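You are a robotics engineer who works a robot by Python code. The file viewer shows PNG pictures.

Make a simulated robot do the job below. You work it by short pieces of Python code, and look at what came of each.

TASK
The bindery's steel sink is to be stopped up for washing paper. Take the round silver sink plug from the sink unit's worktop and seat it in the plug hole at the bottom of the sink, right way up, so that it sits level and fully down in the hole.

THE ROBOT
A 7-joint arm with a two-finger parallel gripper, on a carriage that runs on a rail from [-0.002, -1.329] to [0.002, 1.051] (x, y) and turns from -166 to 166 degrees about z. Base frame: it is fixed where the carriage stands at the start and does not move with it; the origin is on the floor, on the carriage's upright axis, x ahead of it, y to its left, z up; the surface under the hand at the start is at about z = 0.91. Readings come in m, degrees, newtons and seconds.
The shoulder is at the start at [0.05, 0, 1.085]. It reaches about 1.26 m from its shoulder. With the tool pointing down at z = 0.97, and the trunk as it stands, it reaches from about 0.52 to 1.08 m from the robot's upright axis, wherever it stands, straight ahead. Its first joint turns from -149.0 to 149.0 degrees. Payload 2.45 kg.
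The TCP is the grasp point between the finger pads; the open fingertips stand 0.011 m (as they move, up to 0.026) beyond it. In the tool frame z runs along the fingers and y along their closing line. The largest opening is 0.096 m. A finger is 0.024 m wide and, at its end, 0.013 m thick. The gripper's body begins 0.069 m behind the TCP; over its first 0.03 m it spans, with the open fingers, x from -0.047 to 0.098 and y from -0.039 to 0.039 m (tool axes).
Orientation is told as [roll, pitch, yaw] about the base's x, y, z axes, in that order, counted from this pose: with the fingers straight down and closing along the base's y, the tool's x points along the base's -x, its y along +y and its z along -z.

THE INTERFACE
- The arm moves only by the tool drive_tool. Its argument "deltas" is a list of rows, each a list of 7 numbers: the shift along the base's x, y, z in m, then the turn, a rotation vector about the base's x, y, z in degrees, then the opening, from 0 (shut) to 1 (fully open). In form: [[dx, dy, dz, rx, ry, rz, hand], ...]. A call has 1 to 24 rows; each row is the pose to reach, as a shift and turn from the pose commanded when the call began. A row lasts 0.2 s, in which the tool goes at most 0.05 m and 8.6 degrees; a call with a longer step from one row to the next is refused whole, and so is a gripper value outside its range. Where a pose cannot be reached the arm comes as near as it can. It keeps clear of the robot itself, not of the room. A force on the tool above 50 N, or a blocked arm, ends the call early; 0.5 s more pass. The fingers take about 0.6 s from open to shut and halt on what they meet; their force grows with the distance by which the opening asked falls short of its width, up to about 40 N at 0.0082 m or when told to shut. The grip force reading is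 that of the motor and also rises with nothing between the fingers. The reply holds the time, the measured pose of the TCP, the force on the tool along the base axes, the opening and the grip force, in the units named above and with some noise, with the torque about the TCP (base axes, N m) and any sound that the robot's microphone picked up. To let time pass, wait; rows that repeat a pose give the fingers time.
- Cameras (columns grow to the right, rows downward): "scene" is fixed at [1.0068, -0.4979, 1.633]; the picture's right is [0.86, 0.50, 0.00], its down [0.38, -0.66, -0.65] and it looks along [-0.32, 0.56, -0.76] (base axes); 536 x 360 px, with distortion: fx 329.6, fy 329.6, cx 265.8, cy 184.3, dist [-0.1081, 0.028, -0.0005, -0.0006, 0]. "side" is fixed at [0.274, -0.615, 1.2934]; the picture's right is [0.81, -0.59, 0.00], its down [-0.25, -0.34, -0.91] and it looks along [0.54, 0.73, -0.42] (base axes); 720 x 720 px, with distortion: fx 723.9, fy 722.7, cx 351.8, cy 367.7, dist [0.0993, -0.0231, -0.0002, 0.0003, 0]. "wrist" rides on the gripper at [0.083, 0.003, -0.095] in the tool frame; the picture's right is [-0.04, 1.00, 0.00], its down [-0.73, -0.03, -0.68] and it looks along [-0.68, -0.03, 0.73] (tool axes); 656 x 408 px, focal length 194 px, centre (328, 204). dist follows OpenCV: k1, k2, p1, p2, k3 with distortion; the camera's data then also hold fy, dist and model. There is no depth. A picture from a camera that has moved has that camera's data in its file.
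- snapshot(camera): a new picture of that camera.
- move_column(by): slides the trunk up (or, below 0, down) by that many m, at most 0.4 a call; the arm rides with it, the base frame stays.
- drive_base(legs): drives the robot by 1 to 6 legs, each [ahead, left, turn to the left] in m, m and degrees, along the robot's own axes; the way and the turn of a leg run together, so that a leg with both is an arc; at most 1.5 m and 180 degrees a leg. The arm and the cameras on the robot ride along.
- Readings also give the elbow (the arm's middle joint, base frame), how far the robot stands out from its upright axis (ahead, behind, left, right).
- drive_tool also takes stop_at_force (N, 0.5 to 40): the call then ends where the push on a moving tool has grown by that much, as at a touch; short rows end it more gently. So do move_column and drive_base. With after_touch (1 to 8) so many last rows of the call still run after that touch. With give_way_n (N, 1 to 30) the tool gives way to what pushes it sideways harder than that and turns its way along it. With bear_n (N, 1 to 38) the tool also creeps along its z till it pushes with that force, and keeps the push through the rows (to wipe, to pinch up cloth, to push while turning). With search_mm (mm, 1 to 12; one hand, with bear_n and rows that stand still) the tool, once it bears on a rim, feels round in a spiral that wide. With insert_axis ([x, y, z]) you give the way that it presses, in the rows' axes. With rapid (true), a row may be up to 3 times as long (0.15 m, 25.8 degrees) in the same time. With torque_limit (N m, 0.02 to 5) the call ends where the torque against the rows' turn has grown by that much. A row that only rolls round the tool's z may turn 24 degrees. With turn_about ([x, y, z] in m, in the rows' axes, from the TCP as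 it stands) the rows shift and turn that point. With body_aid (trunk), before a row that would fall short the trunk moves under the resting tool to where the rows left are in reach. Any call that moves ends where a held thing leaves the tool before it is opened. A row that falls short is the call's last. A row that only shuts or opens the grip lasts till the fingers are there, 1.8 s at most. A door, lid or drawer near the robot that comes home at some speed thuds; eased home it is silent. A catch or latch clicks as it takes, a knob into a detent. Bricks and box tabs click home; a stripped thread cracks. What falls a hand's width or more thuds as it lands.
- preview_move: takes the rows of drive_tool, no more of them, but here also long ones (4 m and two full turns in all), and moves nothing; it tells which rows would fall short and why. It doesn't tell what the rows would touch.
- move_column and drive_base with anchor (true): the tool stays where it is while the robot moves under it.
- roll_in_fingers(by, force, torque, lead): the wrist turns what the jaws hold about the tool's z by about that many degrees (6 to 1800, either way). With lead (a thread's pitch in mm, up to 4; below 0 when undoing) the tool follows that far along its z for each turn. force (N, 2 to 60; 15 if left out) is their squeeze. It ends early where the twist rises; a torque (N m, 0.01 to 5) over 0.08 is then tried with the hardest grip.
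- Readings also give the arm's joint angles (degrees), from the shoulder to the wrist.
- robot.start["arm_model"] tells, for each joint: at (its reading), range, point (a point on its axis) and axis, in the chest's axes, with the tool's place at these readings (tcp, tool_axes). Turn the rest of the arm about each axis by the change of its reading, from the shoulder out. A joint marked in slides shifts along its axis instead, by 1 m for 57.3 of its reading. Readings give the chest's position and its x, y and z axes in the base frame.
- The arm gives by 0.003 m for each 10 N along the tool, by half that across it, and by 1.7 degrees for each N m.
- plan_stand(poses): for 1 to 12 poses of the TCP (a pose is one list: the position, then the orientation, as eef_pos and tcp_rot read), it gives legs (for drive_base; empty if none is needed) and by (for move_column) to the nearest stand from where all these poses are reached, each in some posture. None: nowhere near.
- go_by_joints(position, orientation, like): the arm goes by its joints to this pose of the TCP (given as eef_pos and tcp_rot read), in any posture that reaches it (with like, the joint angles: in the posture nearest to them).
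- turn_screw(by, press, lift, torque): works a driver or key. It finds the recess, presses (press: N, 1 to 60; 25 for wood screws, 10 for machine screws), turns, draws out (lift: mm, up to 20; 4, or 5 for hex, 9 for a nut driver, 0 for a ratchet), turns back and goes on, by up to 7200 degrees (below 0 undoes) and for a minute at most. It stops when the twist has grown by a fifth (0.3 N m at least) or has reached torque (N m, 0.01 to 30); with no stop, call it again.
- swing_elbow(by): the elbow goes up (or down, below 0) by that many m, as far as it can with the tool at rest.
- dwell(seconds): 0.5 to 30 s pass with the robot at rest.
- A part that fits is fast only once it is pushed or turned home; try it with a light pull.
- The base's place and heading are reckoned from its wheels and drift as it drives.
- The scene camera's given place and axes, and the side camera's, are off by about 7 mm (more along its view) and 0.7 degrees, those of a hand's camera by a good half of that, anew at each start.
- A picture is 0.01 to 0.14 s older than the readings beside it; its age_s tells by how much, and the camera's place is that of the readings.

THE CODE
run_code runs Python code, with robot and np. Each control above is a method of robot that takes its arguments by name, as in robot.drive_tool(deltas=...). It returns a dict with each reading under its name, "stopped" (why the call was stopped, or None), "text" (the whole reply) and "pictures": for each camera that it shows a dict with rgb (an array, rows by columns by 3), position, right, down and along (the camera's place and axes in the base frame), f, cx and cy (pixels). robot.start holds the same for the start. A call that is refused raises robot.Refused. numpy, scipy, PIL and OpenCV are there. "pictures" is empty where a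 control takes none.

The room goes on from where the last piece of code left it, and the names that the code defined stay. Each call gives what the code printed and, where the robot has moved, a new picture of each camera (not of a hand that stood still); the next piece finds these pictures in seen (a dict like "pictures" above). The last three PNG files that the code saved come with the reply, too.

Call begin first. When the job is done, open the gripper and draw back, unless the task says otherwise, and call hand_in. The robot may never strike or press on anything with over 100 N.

Request:
begin()

```text
The code runs in /workdir/runs/start0.
t: 0.0
eef_pos: [0.5654, 0.321, 1.1493]
tcp_rot: [0.1, 0.0, 0.0]
force: [-0.1, 0.0, -0.2]
wrist_torque: [0.02, 0.02, -0.02]
gripper_width: 0.0961
finger_force: 0.0
joint angles: [-32.0, 114.9, 6.2, 5.8, 0.0, -114.9, 32.0]
elbow: [0.4881, 0.2698, 1.3257]
trunk travel left (down, up): [-0.59, 0.12]
robot x, y, heading: [0.0008, -0.0005, -0.1]
stands out: [0.616, 0.267, 1.261, 1.539]
chest position: [0.0004, -0.0003, 1.0854]
chest axes: [[1.0, 0.0, 0.0], [0.0, 1.0, 0.0], [0.0, 0.0, 1.0]]
at 0 s; pictures: scene, wrist, side
```

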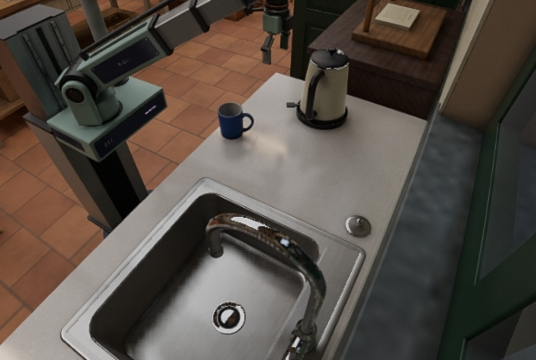

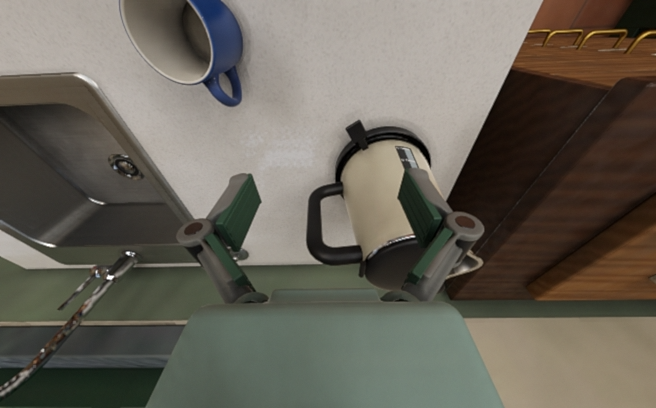

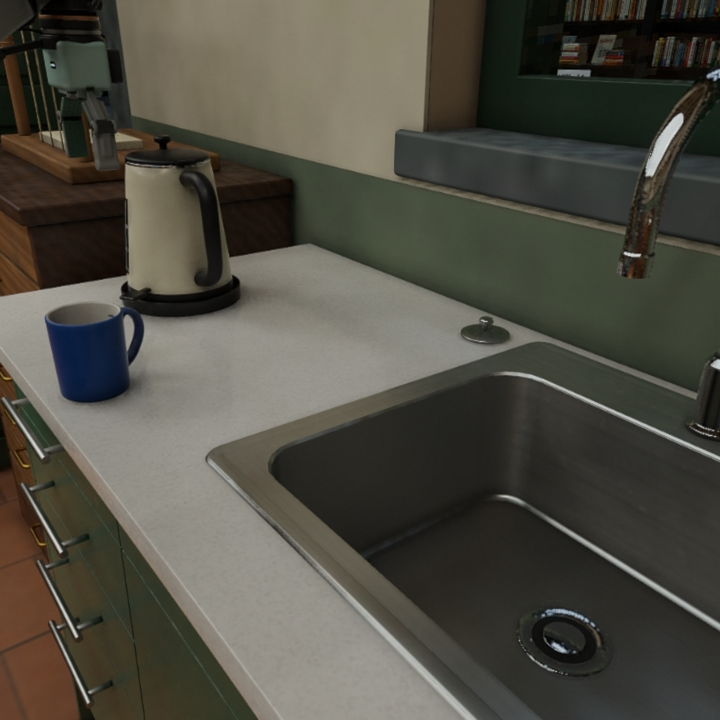

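```python
import cv2, json
from PIL import Image
S=robot.start
print(S.keys())
print(S['arm_model'])
for k,p in S['pictures'].items():
    print(k,{a:(b if a!='rgb' else b.shape) for a,b in p.items()})
def crop(p,x0,y0,x1,y1,s,name):
    im=Image.fromarray(np.asarray(p['rgb'],dtype=np.uint8)).crop((x0,y0,x1,y1)).resize((int((x1-x0)*s),int((y1-y0)*s)),Image.BICUBIC)
    im.save(name)
P=S['pictures']
crop(P['side'],440,290,540,370,8,'a.png')
crop(P['side'],500,590,630,700,7,'b.png')
crop(P['scene'],190,180,400,360,5,'c.png')
```

```text
dict_keys(['stopped', 'text', 't', 'eef_pos', 'tcp_rot', 'force', 'wrist_torque', 'gripper_width', 'finger_force', 'joint angles', 'elbow', 'trunk travel left (down, up)', 'robot x, y, heading', 'stands out', 'chest position', 'chest axes', 'pictures', 'arm_model'])
{'at': [-31.97, 114.93, 6.15, 5.84, -0.01, -114.93, 31.97], 'range': [[-147.0, 147.0], [38.0, 138.0], [0.0, 17.0], [0.0, 17.0], [-164.0, 164.0], [-115.0, 115.0], [-172.0, 172.0]], 'point': [[0.05, 0.0, -0.13], [0.05, 0.0, 0.0], [0.3942, 0.2148, 0.1886], [0.4879, 0.2733, 0.24], [0.4879, 0.2733, 0.24], [0.5648, 0.3213, 0.2821], [0.5649, 0.3213, 0.2171]], 'axis': [[0.0, 0.0, -1.0], [0.5295, -0.8483, 0.0], [0.7693, 0.4801, 0.4216], [0.7693, 0.4801, 0.4216], [0.7693, 0.4801, 0.4216], [0.5294, -0.8484, 0.0001], [0.0001, 0.0, -1.0]], 'slides': [False, False, True, True, False, False, False], 'tcp': [0.5649, 0.3213, 0.0655], 'tool_axes': [[-1.0, 0.0, -0.0001], [0.0, 1.0, 0.0], [0.0001, 0.0, -1.0]]}
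scene {'position': array([ 1.0068, -0.4979,  1.633 ]), 'right': array([0.8643, 0.503 , 0.    ]), 'down': array([ 0.3842, -0.6602, -0.6454]), 'along': array([-0.3246,  0.5578, -0.7638]), 'f': 329.6, 'cx': 265.8, 'cy': 184.3, 'fy': 329.6, 'dist': array([-0.1081,  0.028 , -0.0005, -0.0006,  0.    ]), 'model': 'radial', 'age_s': 0.038, 'rgb': (360, 536, 3)}
wrist {'position': array([0.4813, 0.3233, 1.2462]), 'right': array([ 4.170e-02,  9.991e-01, -5.000e-04]), 'down': array([ 0.7334, -0.0303,  0.6791]), 'along': array([ 0.6785, -0.0287, -0.734 ]), 'f': 194.2, 'cx': 328.0, 'cy': 204.0, 'age_s': 0.034, 'rgb': (408, 656, 3)}
side {'position': array([ 0.274 , -0.615 ,  1.2934]), 'right': array([ 0.8057, -0.5924,  0.    ]), 'down': array([-0.2487, -0.3383, -0.9076]), 'along': array([ 0.5376,  0.7312, -0.4199]), 'f': 723.9, 'cx': 351.8, 'cy': 367.7, 'fy': 722.7, 'dist': array([ 0.0993, -0.0231, -0.0002,  0.0003,  0.    ]), 'model': 'radial', 'age_s': 0.048, 'rgb': (720, 720, 3)}
at 0 s; pictures: a.png, b.png, c.png
```

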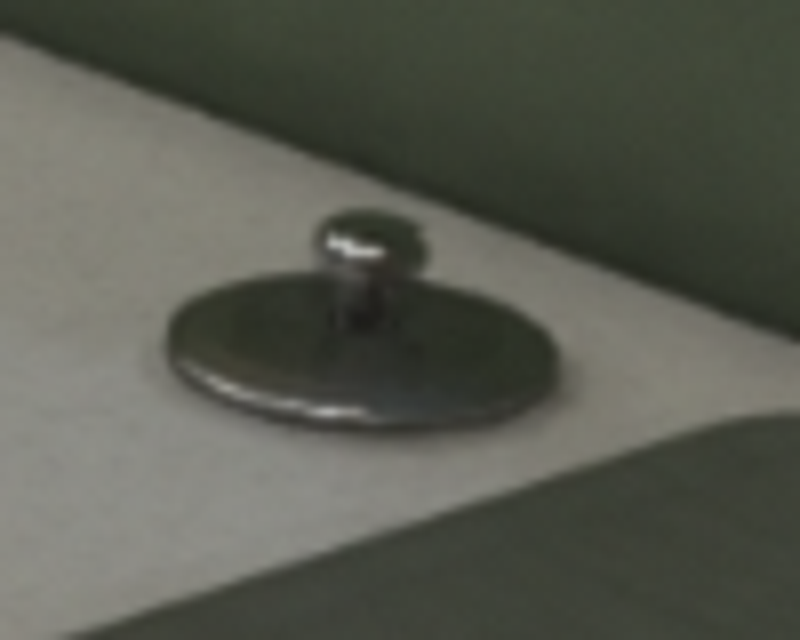

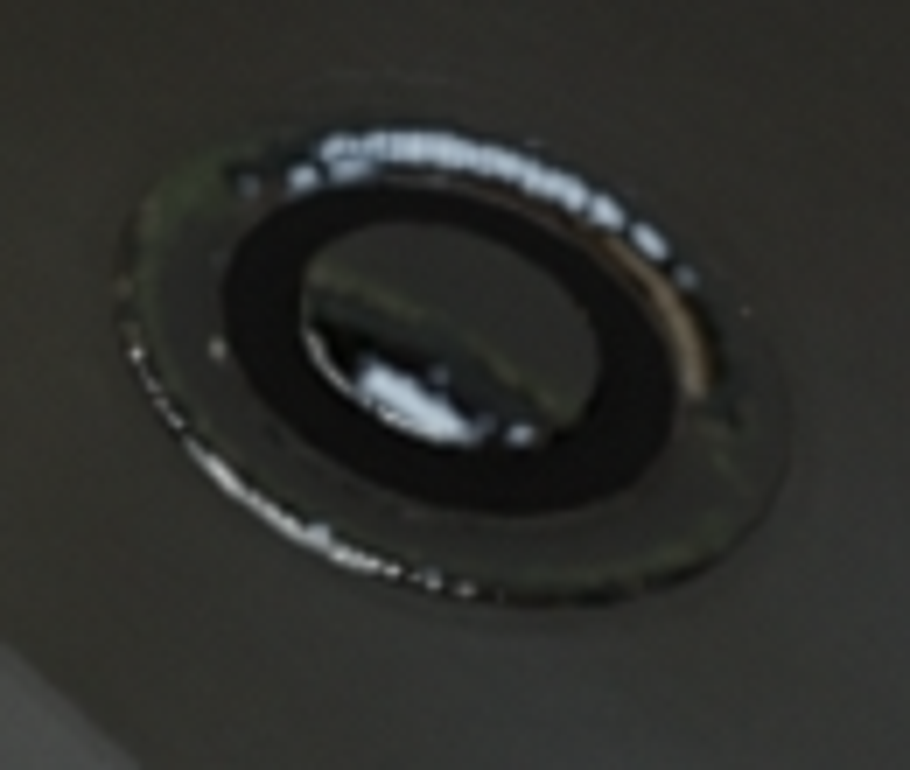

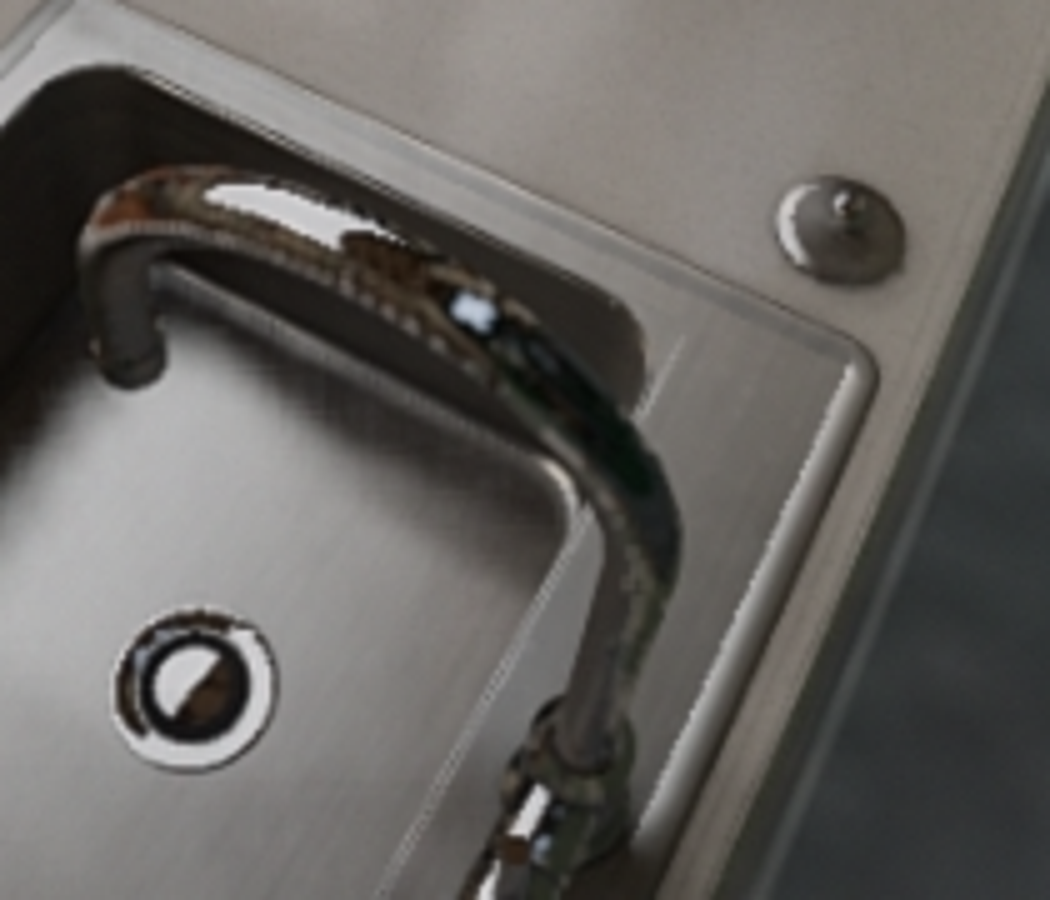

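```python
def ray(p,u,v):
    K=np.array([[p['f'],0,p['cx']],[0,p.get('fy',p['f']),p['cy']],[0,0,1.]])
    d=np.asarray(p.get('dist',np.zeros(5)),float)
    xy=cv2.undistortPoints(np.array([[[u,v]]],float),K,d)[0,0]
    r=xy[0]*p['right']+xy[1]*p['down']+p['along']
    return np.array(p['position'],float),r/np.linalg.norm(r)
def proj(p,X):
    X=np.atleast_2d(X).astype(float)-p['position']
    C=np.stack([X@p['right'],X@p['down'],X@p['along']],1)
    K=np.array([[p['f'],0,p['cx']],[0,p.get('fy',p['f']),p['cy']],[0,0,1.]])
    d=np.asarray(p.get('dist',np.zeros(5)),float)
    return cv2.projectPoints(C,np.zeros(3),np.zeros(3),K,d)[0][:,0]
def tri(obs):
    A=np.zeros((3,3));b=np.zeros(3)
    R=[ray(*o) for o in obs]
    for o,d in R:
        M=np.eye(3)-np.outer(d,d);A+=M;b+=M@o
    X=np.linalg.solve(A,b)
    return X.round(4),[round(float(np.linalg.norm(np.cross(X-o,d))),4) for o,d in R]
def onz(p,u,v,z):
    o,d=ray(p,u,v);return (o+d*(z-o[2])/d[2]).round(4)
sc,sd,wr=P['scene'],P['side'],P['wrist']
print('knob',tri([(sd,440+371/8-.5,290+245/8-.5),(sc,190+848/5-.5,180+203/5-.5)]))
print('disc',tri([(sd,440+364/8-.5,290+350/8-.5),(sc,190+840/5-.5,180+229/5-.5)]))
print('drain',tri([(sd,500+452/7-.5,590+345/7-.5),(sc,190+195/5-.5,180+690/5-.5)]))
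print('drain',tri([(sd,500+452/7-.5,590+345/7-.5),(sc,190+195/5-.5,180+690/5-.5),(wr,125,166)]))
print('spout',tri([(sd,633,274),(sc,190+132/5-.5,180+368/5-.5)]))
print('sinkcorner',tri([(sd,207,459),(sc,204,178)]))
print('sinkcorner back',tri([(sd,540,343),(sc,364,250)]))
print('counter back left',tri([(sd,309,244),(sc,426,121)]))
print('kettle top',tri([(sd,162,139),(sc,332,50)]))
print('mug top',tri([(sd,84,313),(sc,230,109)]))
print('tap base',tri([(sd,715,430),(sc,303,338)]))
for u,v in [(461,333),(510,335)]: print(onz(sd,u,v,0.915))
for u,v in [(500+222/7,590+300/7),(500+680/7,590+390/7),(500+118/7,590+280/7),(500+792/7,590+440/7)]: print(onz(sd,u,v,0.75))
```

```text
knob (array([0.9774, 0.03  , 0.9326]), [0.0001, 0.0001])
disc (array([0.978 , 0.0288, 0.9125]), [0.0011, 0.0011])
drain (array([ 0.7743, -0.2964,  0.7372]), [0.0034, 0.0034])
drain (array([ 0.7716, -0.2983,  0.7398]), [0.0037, 0.0047, 0.0037])
spout (array([ 0.7884, -0.2972,  1.114 ]), [0.0033, 0.0033])
sinkcorner (array([ 0.5253, -0.034 ,  0.9055]), [0.0031, 0.0031])
sinkcorner back (array([ 1.0187, -0.0321,  0.9093]), [0.0005, 0.0005])
counter back left (array([1.0431, 0.5731, 0.9099]), [0.0014, 0.0014])
kettle top (array([0.7032, 0.4252, 1.1472]), [0.0023, 0.0023])
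mug top (array([0.4873, 0.172 , 1.0062]), [0.0025, 0.0025])
tap base (array([ 0.9795, -0.2956,  0.9093]), [0.0003, 0.0003])
[0.9482 0.0467 0.915 ]
[0.9968 0.0016 0.915 ]
[ 0.7429 -0.277   0.75  ]
[ 0.7815 -0.3238  0.75  ]
[ 0.7338 -0.2661  0.75  ]
[ 0.7865 -0.3377  0.75  ]
at 0 s; pictures: none, as the robot has not moved
```

```python
crop(sc,330,60,536,360,4,'a.png')
crop(sd,360,40,720,460,2.5,'b.png')
crop(sd,0,0,240,240,4,'c.png')
```

```text
at 0 s; pictures: a.png, b.png, c.png
```

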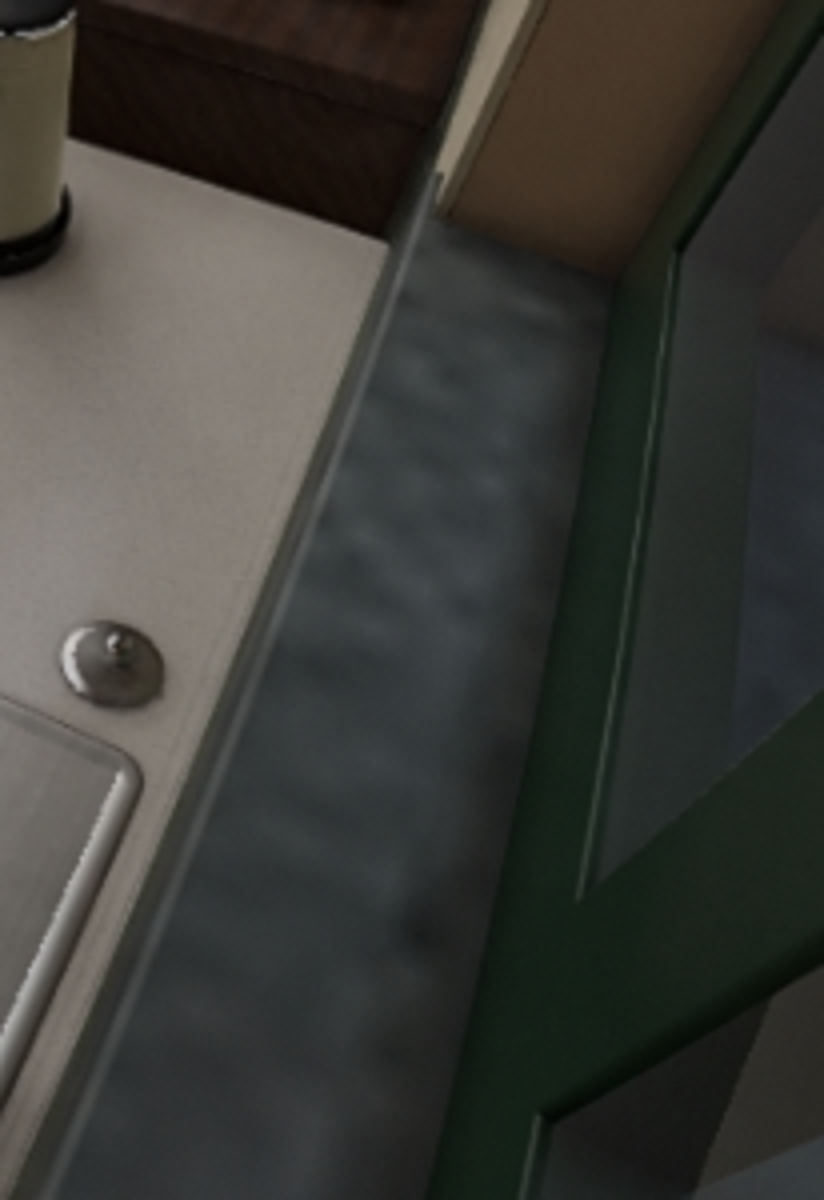

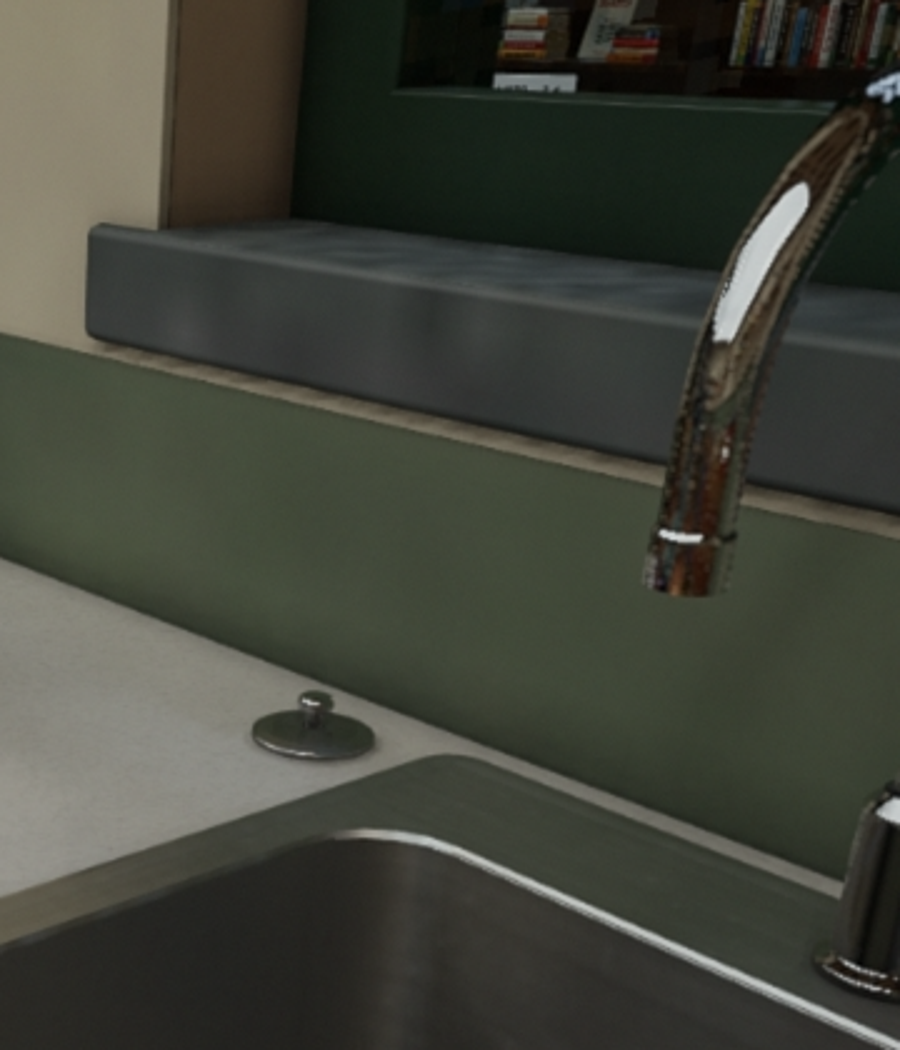

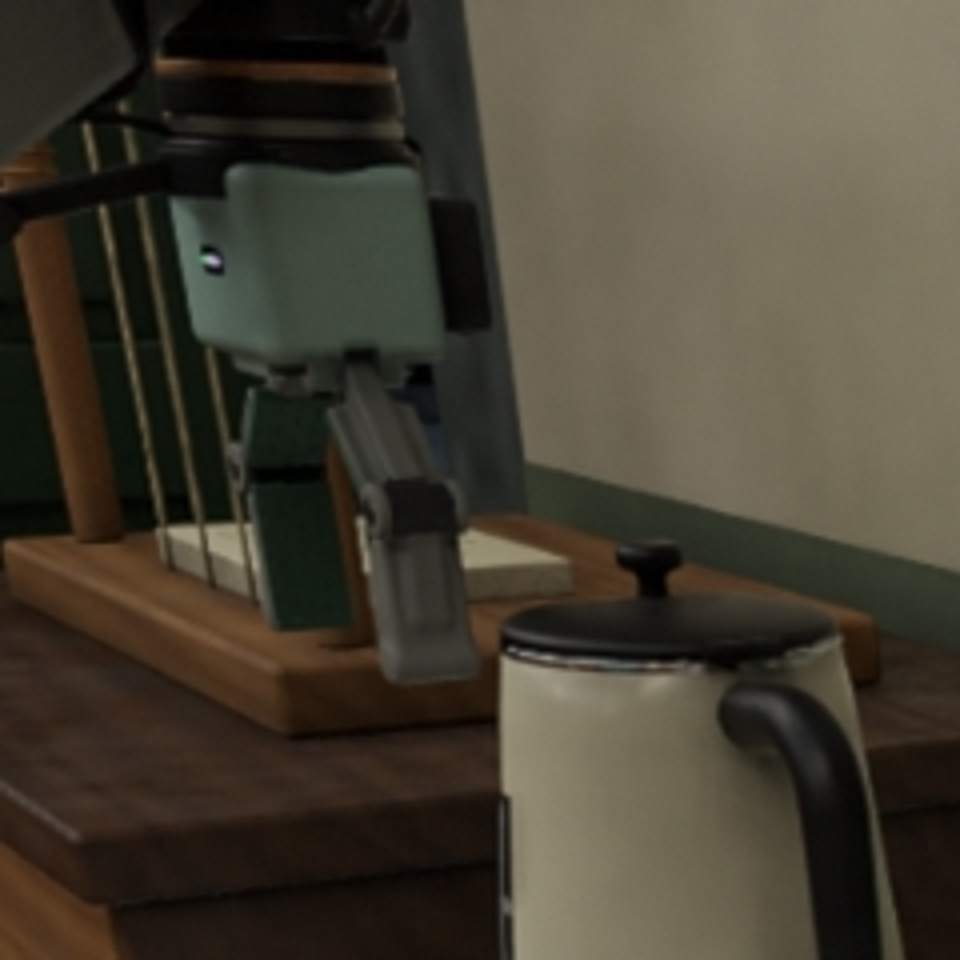

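```python
print('sill corner',tri([(sd,360+90/2.5,40+230/2.5),(sc,330+436/4,60+174/4)]))
print('reveal',tri([(sd,360+165/2.5,40+228/2.5),(sc,330+445/4,60+216/4)]))
def onx(p,u,v,x):
    o,d=ray(p,u,v);return (o+d*(x-o[0])/d[0]).round(4)
print(onx(sd,360+90/2.5,40+335/2.5,1.03))
print(onz(sc,330+50/4,60+1200/4,1.13),onz(sc,330+270/4,60+620/4,1.13))
for u,v in [(700,85),(670,130),(645,190)]:
    o,d=ray(sd,u,v);print((o+d*(-0.297-o[1])/d[1]).round(3))
# sink inner rim
for u,v in [(272,465),(350,540),(480,670),(400,407),(510,372),(600,405),(700,447)]:
    print(u,v,onz(sd,u,v,0.912))
for u,v in [(90,330),(150,255),(205,195),(260,213),(318,245),(128,358)]:
    print(u,v,onz(sc,u,v,0.912))
print(robot.plan_stand(poses=[[0.978,0.029,0.94,0,0,0],[0.773,-0.297,0.77,0,0,0],[0.66,-0.297,0.8,0,0,0]]))
```

```text
sill corner (array([1.0463, 0.3163, 1.1456]), [0.001, 0.001])
reveal (array([1.0592, 0.2614, 1.152 ]), [0.0003, 0.0003])
[1.03   0.2948 1.0867]
[ 1.0503 -0.357   1.13  ] [ 1.0458 -0.0712  1.13  ]
[ 0.823 -0.297  1.252]
[ 0.796 -0.297  1.223]
[ 0.779 -0.297  1.183]
272 465 [ 0.5666 -0.0864  0.912 ]
350 540 [ 0.5602 -0.2232  0.912 ]
480 670 [ 0.5509 -0.3795  0.912 ]
400 407 [ 0.7436 -0.0676  0.912 ]
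510 372 [ 0.912  -0.0766  0.912 ]
600 405 [ 0.9268 -0.1952  0.912 ]
700 447 [ 0.9301 -0.3082  0.912 ]
90 330 [ 0.5796 -0.5192  0.912 ]
150 255 [ 0.5687 -0.3117  0.912 ]
205 195 [ 0.5731 -0.0908  0.912 ]
260 213 [ 0.7375 -0.0659  0.912 ]
318 245 [ 0.9125 -0.0771  0.912 ]
128 358 [ 0.691  -0.5159  0.912 ]
{'stopped': None, 'text': 'legs: []\nby: 0.0', 'legs': [], 'by': 0.0, 'pictures': {}}
at 0 s; pictures: scene, wrist, side
```

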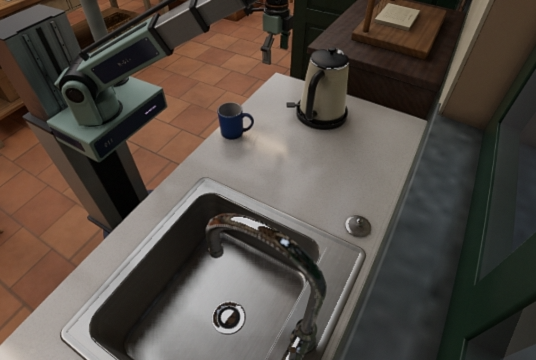

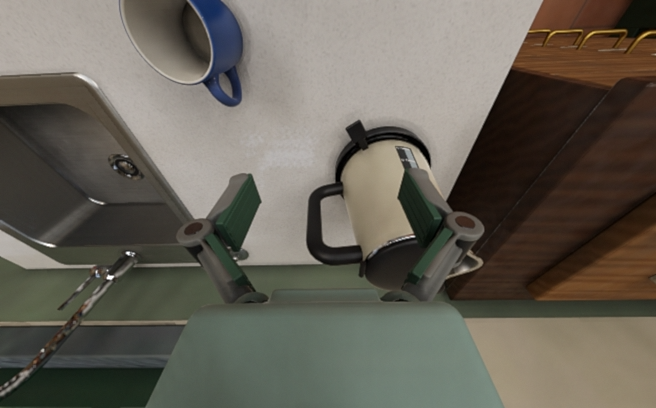

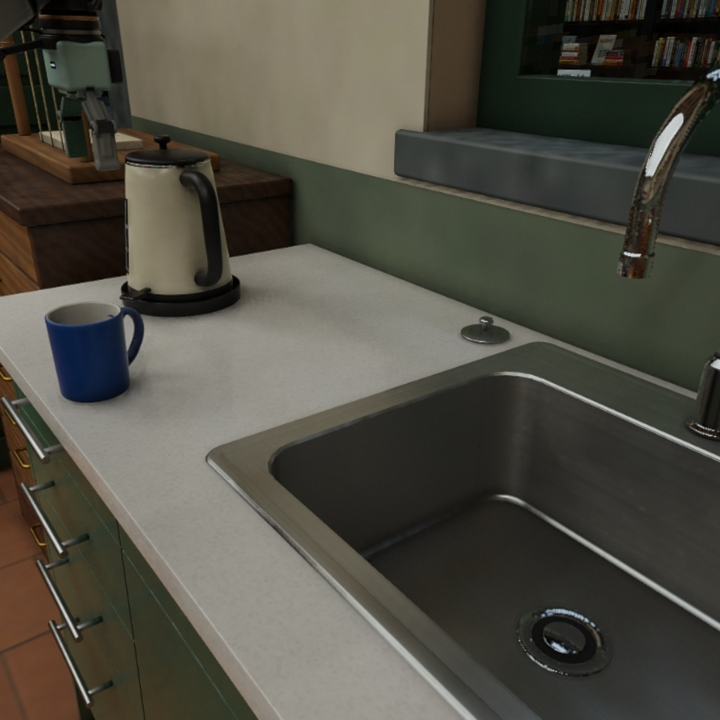

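```python
from scipy.spatial.transform import Rotation as Rot
state={'pos':np.array(S['eef_pos'],float),'R':Rot.identity(),'g':1.0,'last':S}
def show(r):
    print({k:r.get(k) for k in ['stopped','t','eef_pos','tcp_rot','force','wrist_torque','gripper_width','finger_force','joint angles','chest position']})
def rows_to(pos=None,rpy=None,g=None,step=0.03,astep=5,hold=1):
    p0=state['pos'];R0=state['R']
    pos=p0 if pos is None else np.array(pos,float)
    R1=R0 if rpy is None else Rot.from_euler('xyz',rpy,degrees=True)
    g=state['g'] if g is None else g
    d=pos-p0;rv=np.degrees((R1*R0.inv()).as_rotvec())
    n=max(1,int(np.ceil(np.linalg.norm(d)/step)),int(np.ceil(np.linalg.norm(rv)/astep)))
    rows=[list(d*(i+1)/n)+list(rv*(i+1)/n)+[g] for i in range(n)]
    rows+= [rows[-1]]*hold
    return [[float(x) for x in r] for r in rows],pos,R1,g
def go(pos=None,rpy=None,g=None,step=0.03,astep=5,hold=1,quiet=False,**kw):
    rows,pos,R1,g=rows_to(pos,rpy,g,step,astep,hold)
    r=robot.drive_tool(deltas=rows,**kw)
    state.update(g=g,last=r)
    if r['stopped'] or np.linalg.norm(np.array(r['eef_pos'])-pos)>0.004:
        print('!!',r['text'])
        state.update(pos=np.array(r['eef_pos'],float),R=Rot.from_euler('xyz',r['tcp_rot'],degrees=True))
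    else:
        state.update(pos=pos,R=R1)
        if not quiet: show(r)
    return r
print(robot.preview_move(deltas=[[0,-0.29,0,0,0,0,1],[0.1,-0.29,-0.05,0,0,0,1],[0.3,-0.29,-0.1,0,0,0,1],[0.413,-0.29,-0.2,0,0,0,1]])['text'])
r=go([0.60,0.03,1.13])
r=go([0.86,0.03,1.05])
```

```text
would fall short: row 1 (row 1: joint 6 at its end (1 is at the shoulder); short by 0.23 m and 1.0 degrees; another posture of the arm reaches the last pose; with body_aid the robot looks for a place from which the rows are in reach)
{'stopped': None, 't': 3.0, 'eef_pos': [0.5996, 0.0296, 1.13], 'tcp_rot': [0.2, -0.1, 0.1], 'force': [-0.4, -0.3, 0.4], 'wrist_torque': [-0.01, -0.03, 0.01], 'gripper_width': 0.0961, 'finger_force': 0.0, 'joint angles': [-3.1, 115.4, 4.4, 4.2, 0.1, -115.3, 3.0], 'chest position': [0.0004, -0.0003, 1.0854]}
{'stopped': None, 't': 5.9, 'eef_pos': [0.8595, 0.0319, 1.0516], 'tcp_rot': [0.1, -0.2, 0.1], 'force': [-0.3, 0.0, -0.8], 'wrist_torque': [0.0, 0.01, 0.03], 'gripper_width': 0.0961, 'finger_force': 0.0, 'joint angles': [-2.2, 102.7, 10.7, 10.5, 0.1, -102.6, 2.2], 'chest position': [0.0004, -0.0003, 1.0854]}
at 6 s; pictures: scene, wrist, side
```

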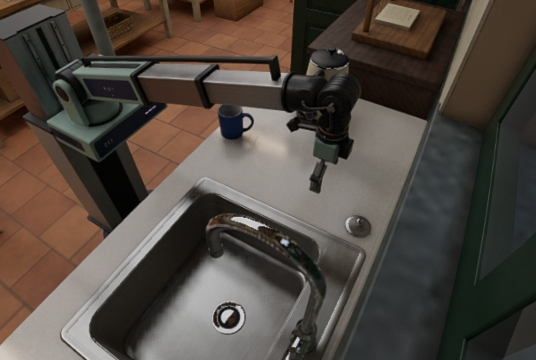

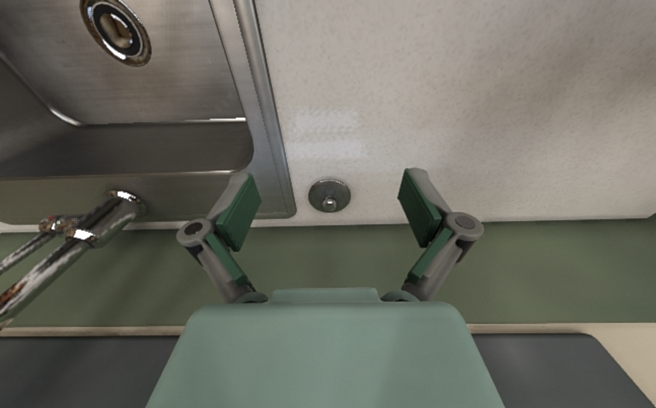

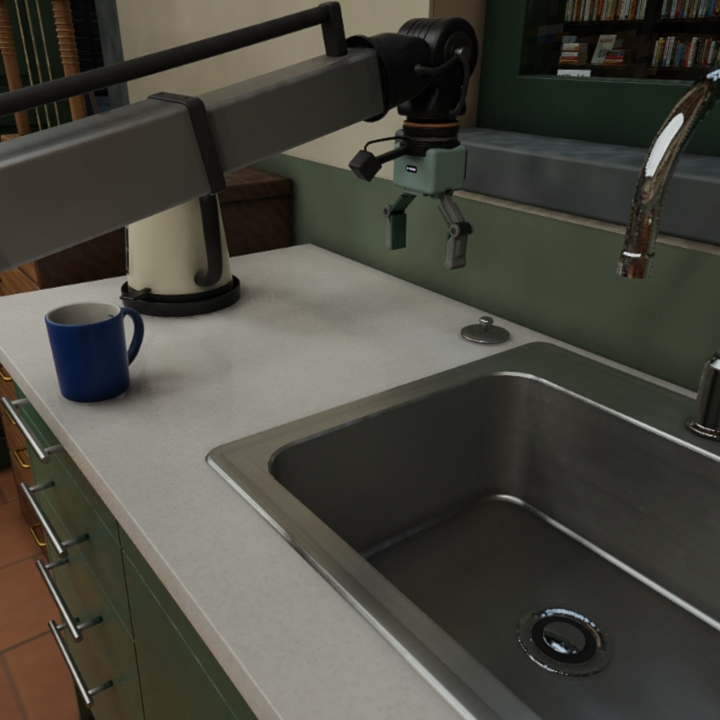

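```python
from PIL import ImageDraw
def cropm(p,x0,y0,x1,y1,s,name,pts=None,lines=None,gain=1.0):
    a=np.clip(np.asarray(p['rgb'],float)*gain,0,255).astype(np.uint8)
    im=Image.fromarray(a).crop((x0,y0,x1,y1)).resize((int((x1-x0)*s),int((y1-y0)*s)),Image.BICUBIC)
    dr=ImageDraw.Draw(im)
    T=lambda q:((q[0]+.5-x0)*s,(q[1]+.5-y0)*s)
    if pts is not None:
        for q in proj(p,np.array(pts)):
            x,y=T(q);dr.line([x-5,y,x+5,y],fill='red');dr.line([x,y-5,x,y+5],fill='red')
    for L in (lines or []):
        dr.line([T(q) for q in proj(p,np.array(L))],fill='yellow')
    im.save(name)
def circ(c,r,ax='z',n=73):
    t=np.linspace(0,2*np.pi,n);c=np.array(c,float)
    if ax=='z':return c+r*np.stack([np.cos(t),np.sin(t),0*t],1)
    return c+r*np.stack([np.cos(t),0*t,np.sin(t)],1)
V1=dict(seen);T1=np.array(r['eef_pos'])
W=T1+[0,0,0.2166]
cropm(seen['side'],280,0,520,290,4,'a.png',pts=[T1,W],lines=[circ(W,0.05,'y')],gain=1.8)
cropm(seen['scene'],250,30,390,210,6,'b.png',pts=[T1,W],lines=[circ(W,0.05,'y')],gain=1.5)
cropm(seen['wrist'],290,160,370,230,12,'c.png',pts=[[0.978,0.029,0.9326]],lines=[circ([0.978,0.029,0.9125],0.033)])
```

```text
at 6 s; pictures: a.png, b.png, c.png
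```

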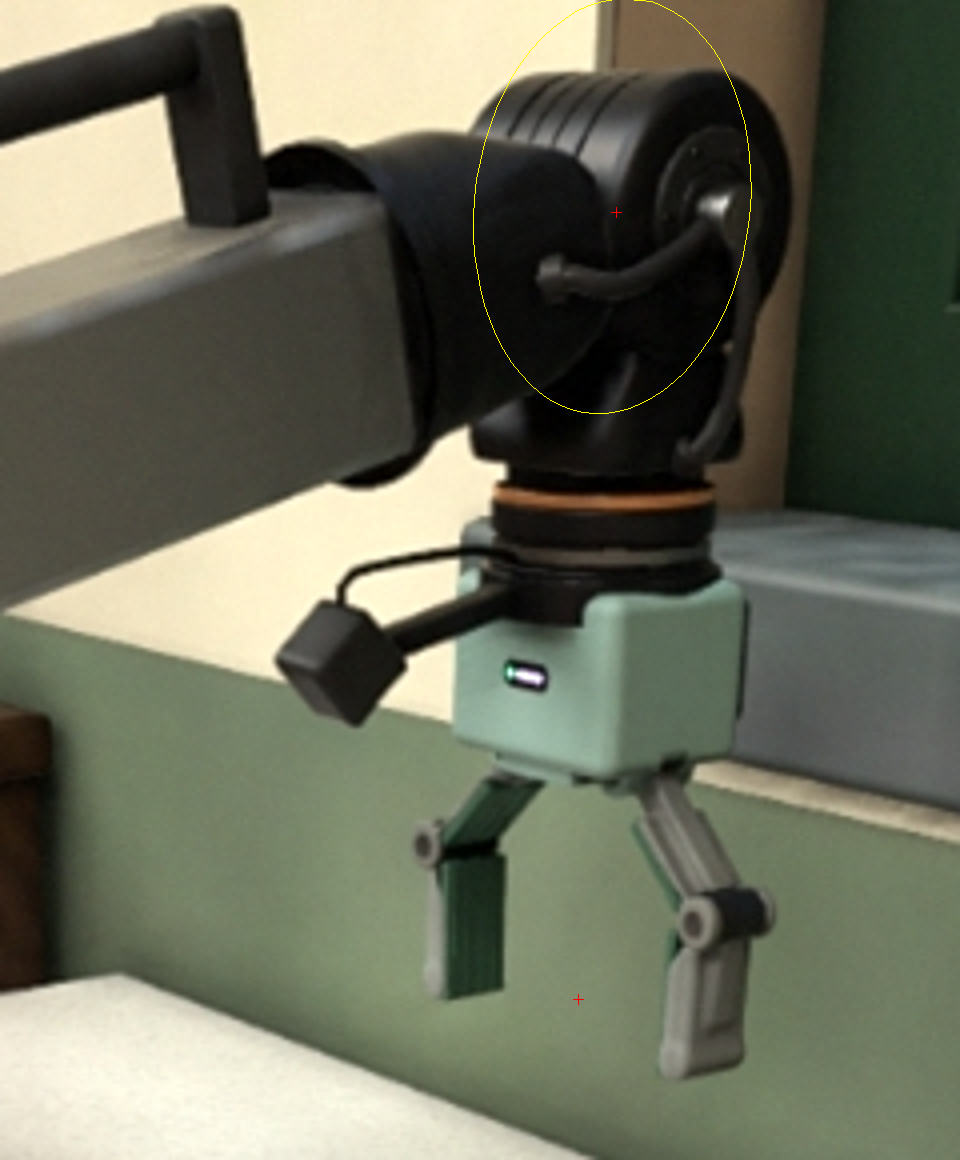

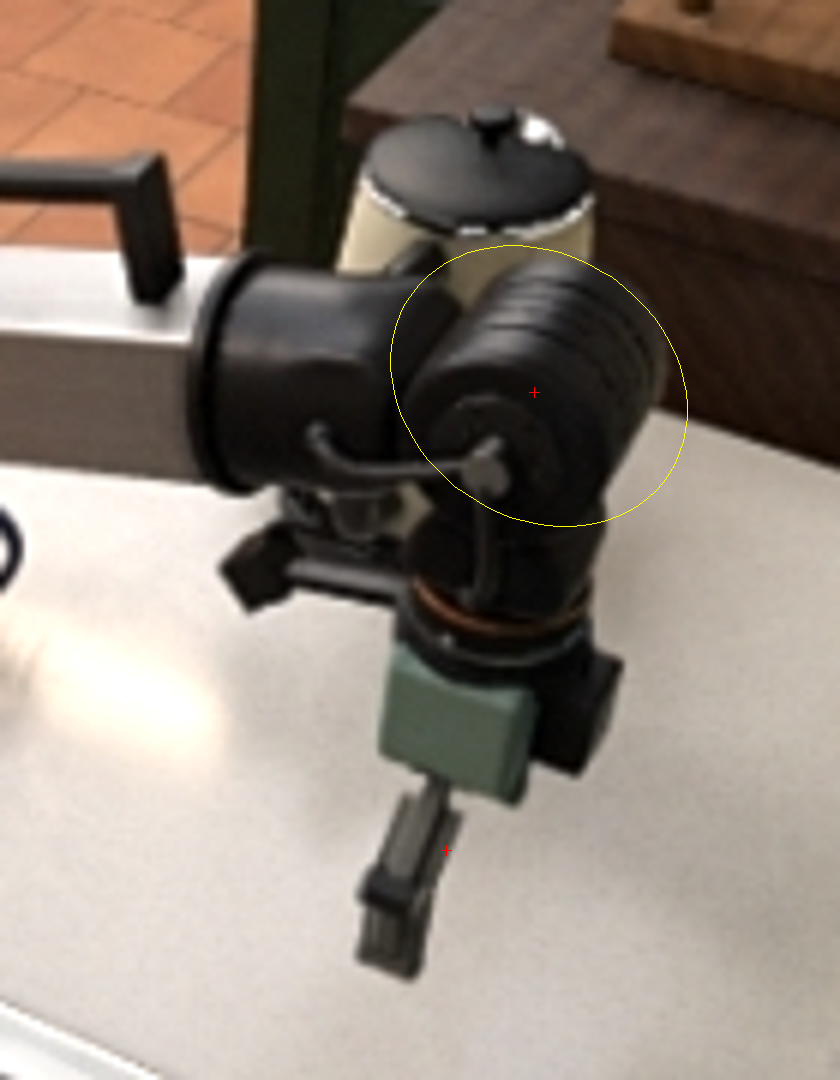

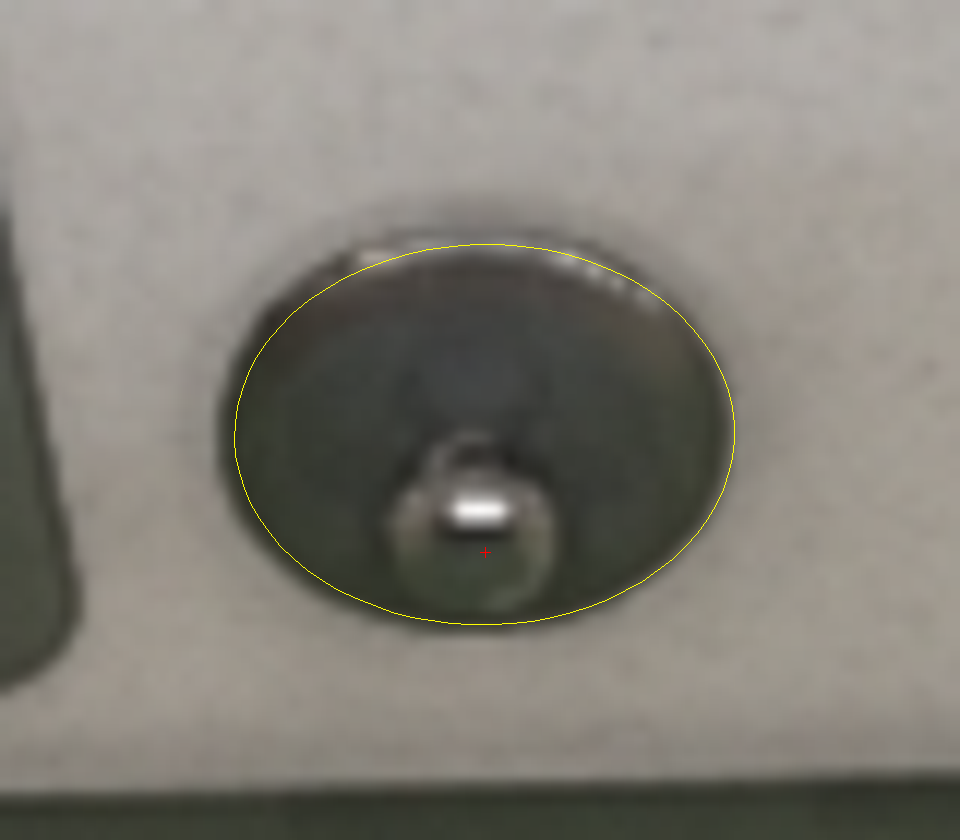

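```python
r=go([0.93,0.028,0.99],g=0.19,hold=4)
V2=dict(r['pictures']);T2=np.array(r['eef_pos'])
print(V2.keys())
if 'side' not in V2: V2['side']=robot.snapshot(camera='side')['pictures']['side']
pts=[T2]+[T2+[a,b,-0.026] for a in(-.012,.012) for b in(-.009,.009)]
cropm(V2['side'],400,200,540,360,6,'a.png',pts=pts,gain=1.6)
cropm(V2['wrist'],250,110,410,300,5,'b.png',pts=pts,lines=[circ([0.978,0.028,0.9125],0.034)])
```

```text
{'stopped': None, 't': 7.6, 'eef_pos': [0.9291, 0.029, 0.9907], 'tcp_rot': [0.1, -0.1, 0.1], 'force': [-0.1, -0.1, 0.3], 'wrist_torque': [0.01, 0.0, 0.0], 'gripper_width': 0.0179, 'finger_force': 0.2, 'joint angles': [-1.9, 97.9, 12.4, 12.1, 0.1, -97.9, 1.9], 'chest position': [0.0004, -0.0003, 1.0854]}
dict_keys([])
Traceback (most recent call last):
  File "code7", line 8, in <module>
    cropm(V2['wrist'],250,110,410,300,5,'b.png',pts=pts,lines=[circ([0.978,0.028,0.9125],0.034)])
          ~~^^^^^^^^^
KeyError: 'wrist'
at 8 s; pictures: scene, wrist, side, a.png
```

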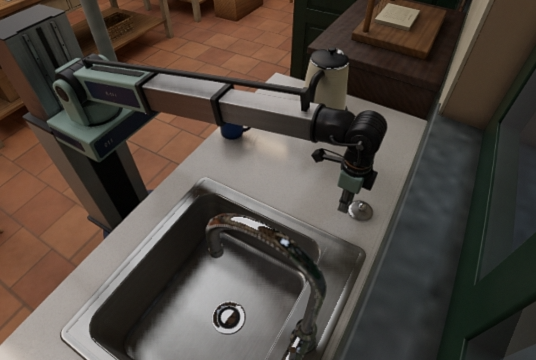

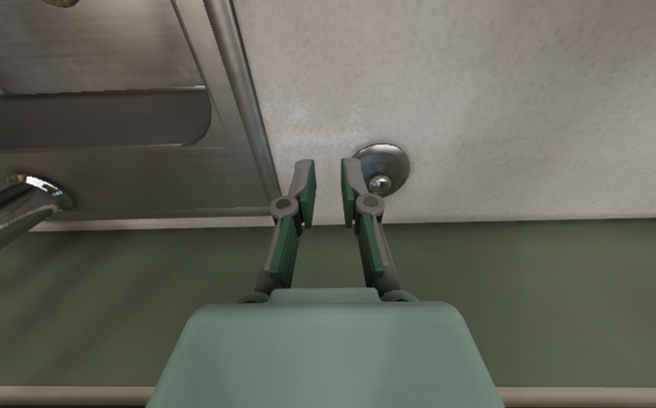

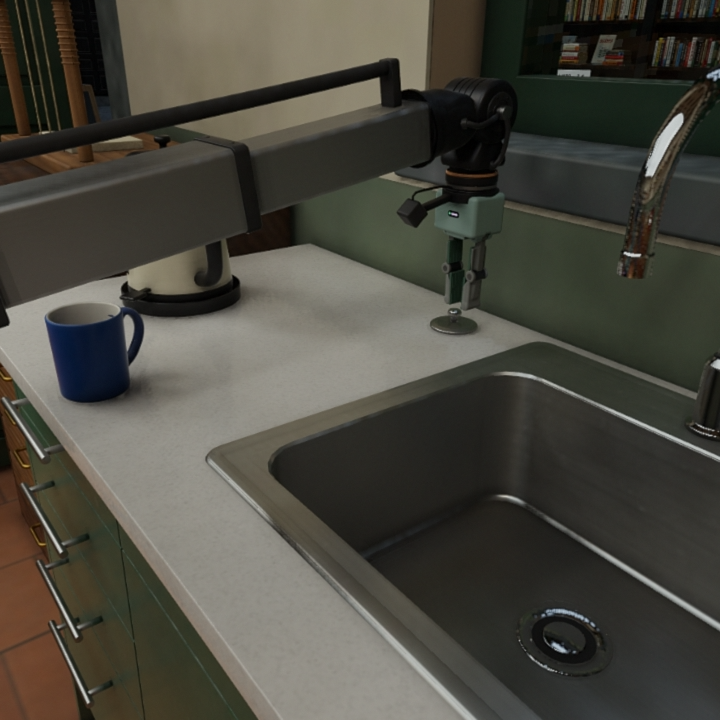

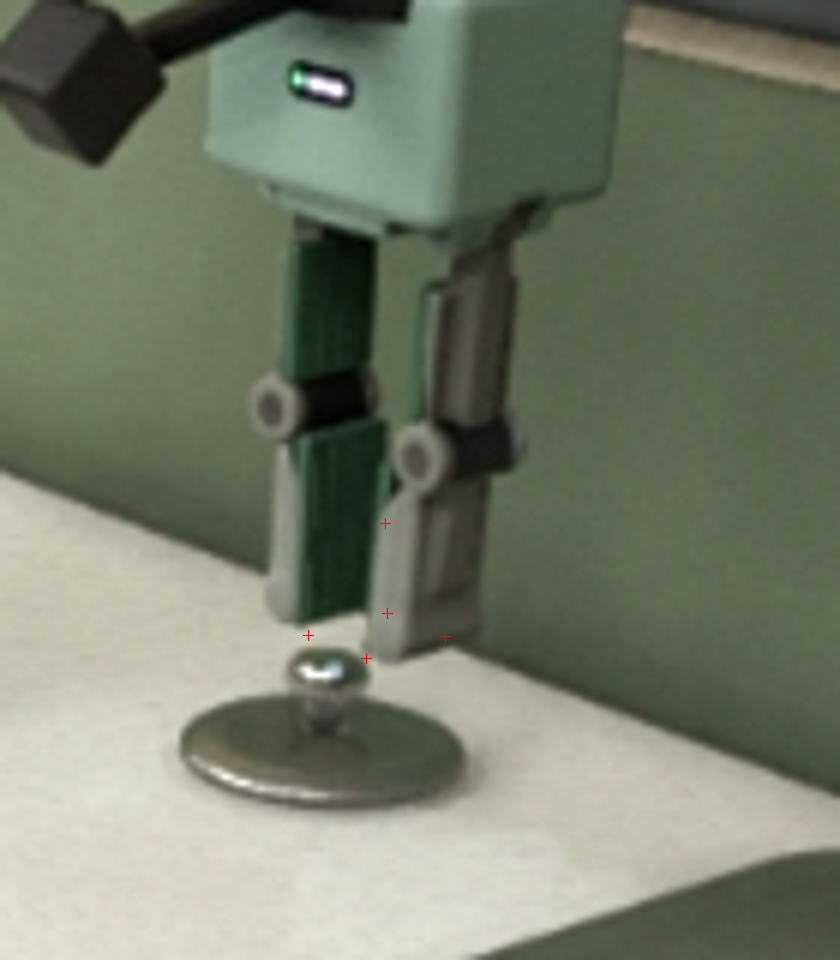

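```python
def snap(*cams):
    return {c:robot.snapshot(camera=c)['pictures'][c] for c in (cams or ('wrist','side','scene'))}
print(r['text'])
V2=dict(seen)
robot.dwell(seconds=2)
V3=snap()
for V in (V2,V3):
    print(np.abs(V['side']['rgb'][300:340,425:485].astype(float)-V2['side']['rgb'][300:340,425:485]).mean())
print('knob',tri([(V3['side'],400+328/6-.5,200+672/6-.5),(V3['wrist'],380,184)]))
print(onz(V3['side'],400+324/6-.5,200+747/6-.5,0.9125))
cropm(V3['wrist'],330,120,430,220,9,'b.png')
cropm(V3['scene'],330,180,390,240,12,'c.png')
```

```text
t: 7.6
eef_pos: [0.9291, 0.029, 0.9907]
tcp_rot: [0.1, -0.1, 0.1]
force: [-0.1, -0.1, 0.3]
mean force: [-0.13, 0.11, -0.1]
wrist_torque: [0.01, 0.0, 0.0]
gripper_width: 0.0179
finger_force: 0.2
joint angles: [-1.9, 97.9, 12.4, 12.1, 0.1, -97.9, 1.9]
elbow: [0.8318, 0.027, 1.1953]
joints allow a turn about the tool's z of: [170.0, -170.0]
trunk travel left (down, up): [-0.59, 0.12]
robot x, y, heading: [0.0008, -0.0005, -0.1]
stands out: [0.976, 0.267, 1.261, 1.539]
chest position: [0.0004, -0.0003, 1.0854]
chest axes: [[1.0, 0.0, 0.0], [0.0, 1.0, 0.0], [0.0, 0.0, 1.0]]
0.0
0.9118055555555555
knob (array([0.9656, 0.0798, 0.9331]), [0.0003, 0.0003])
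[0.9682 0.0824 0.9125]
at 10 s; pictures: scene, wrist, side, b.png, c.png
```

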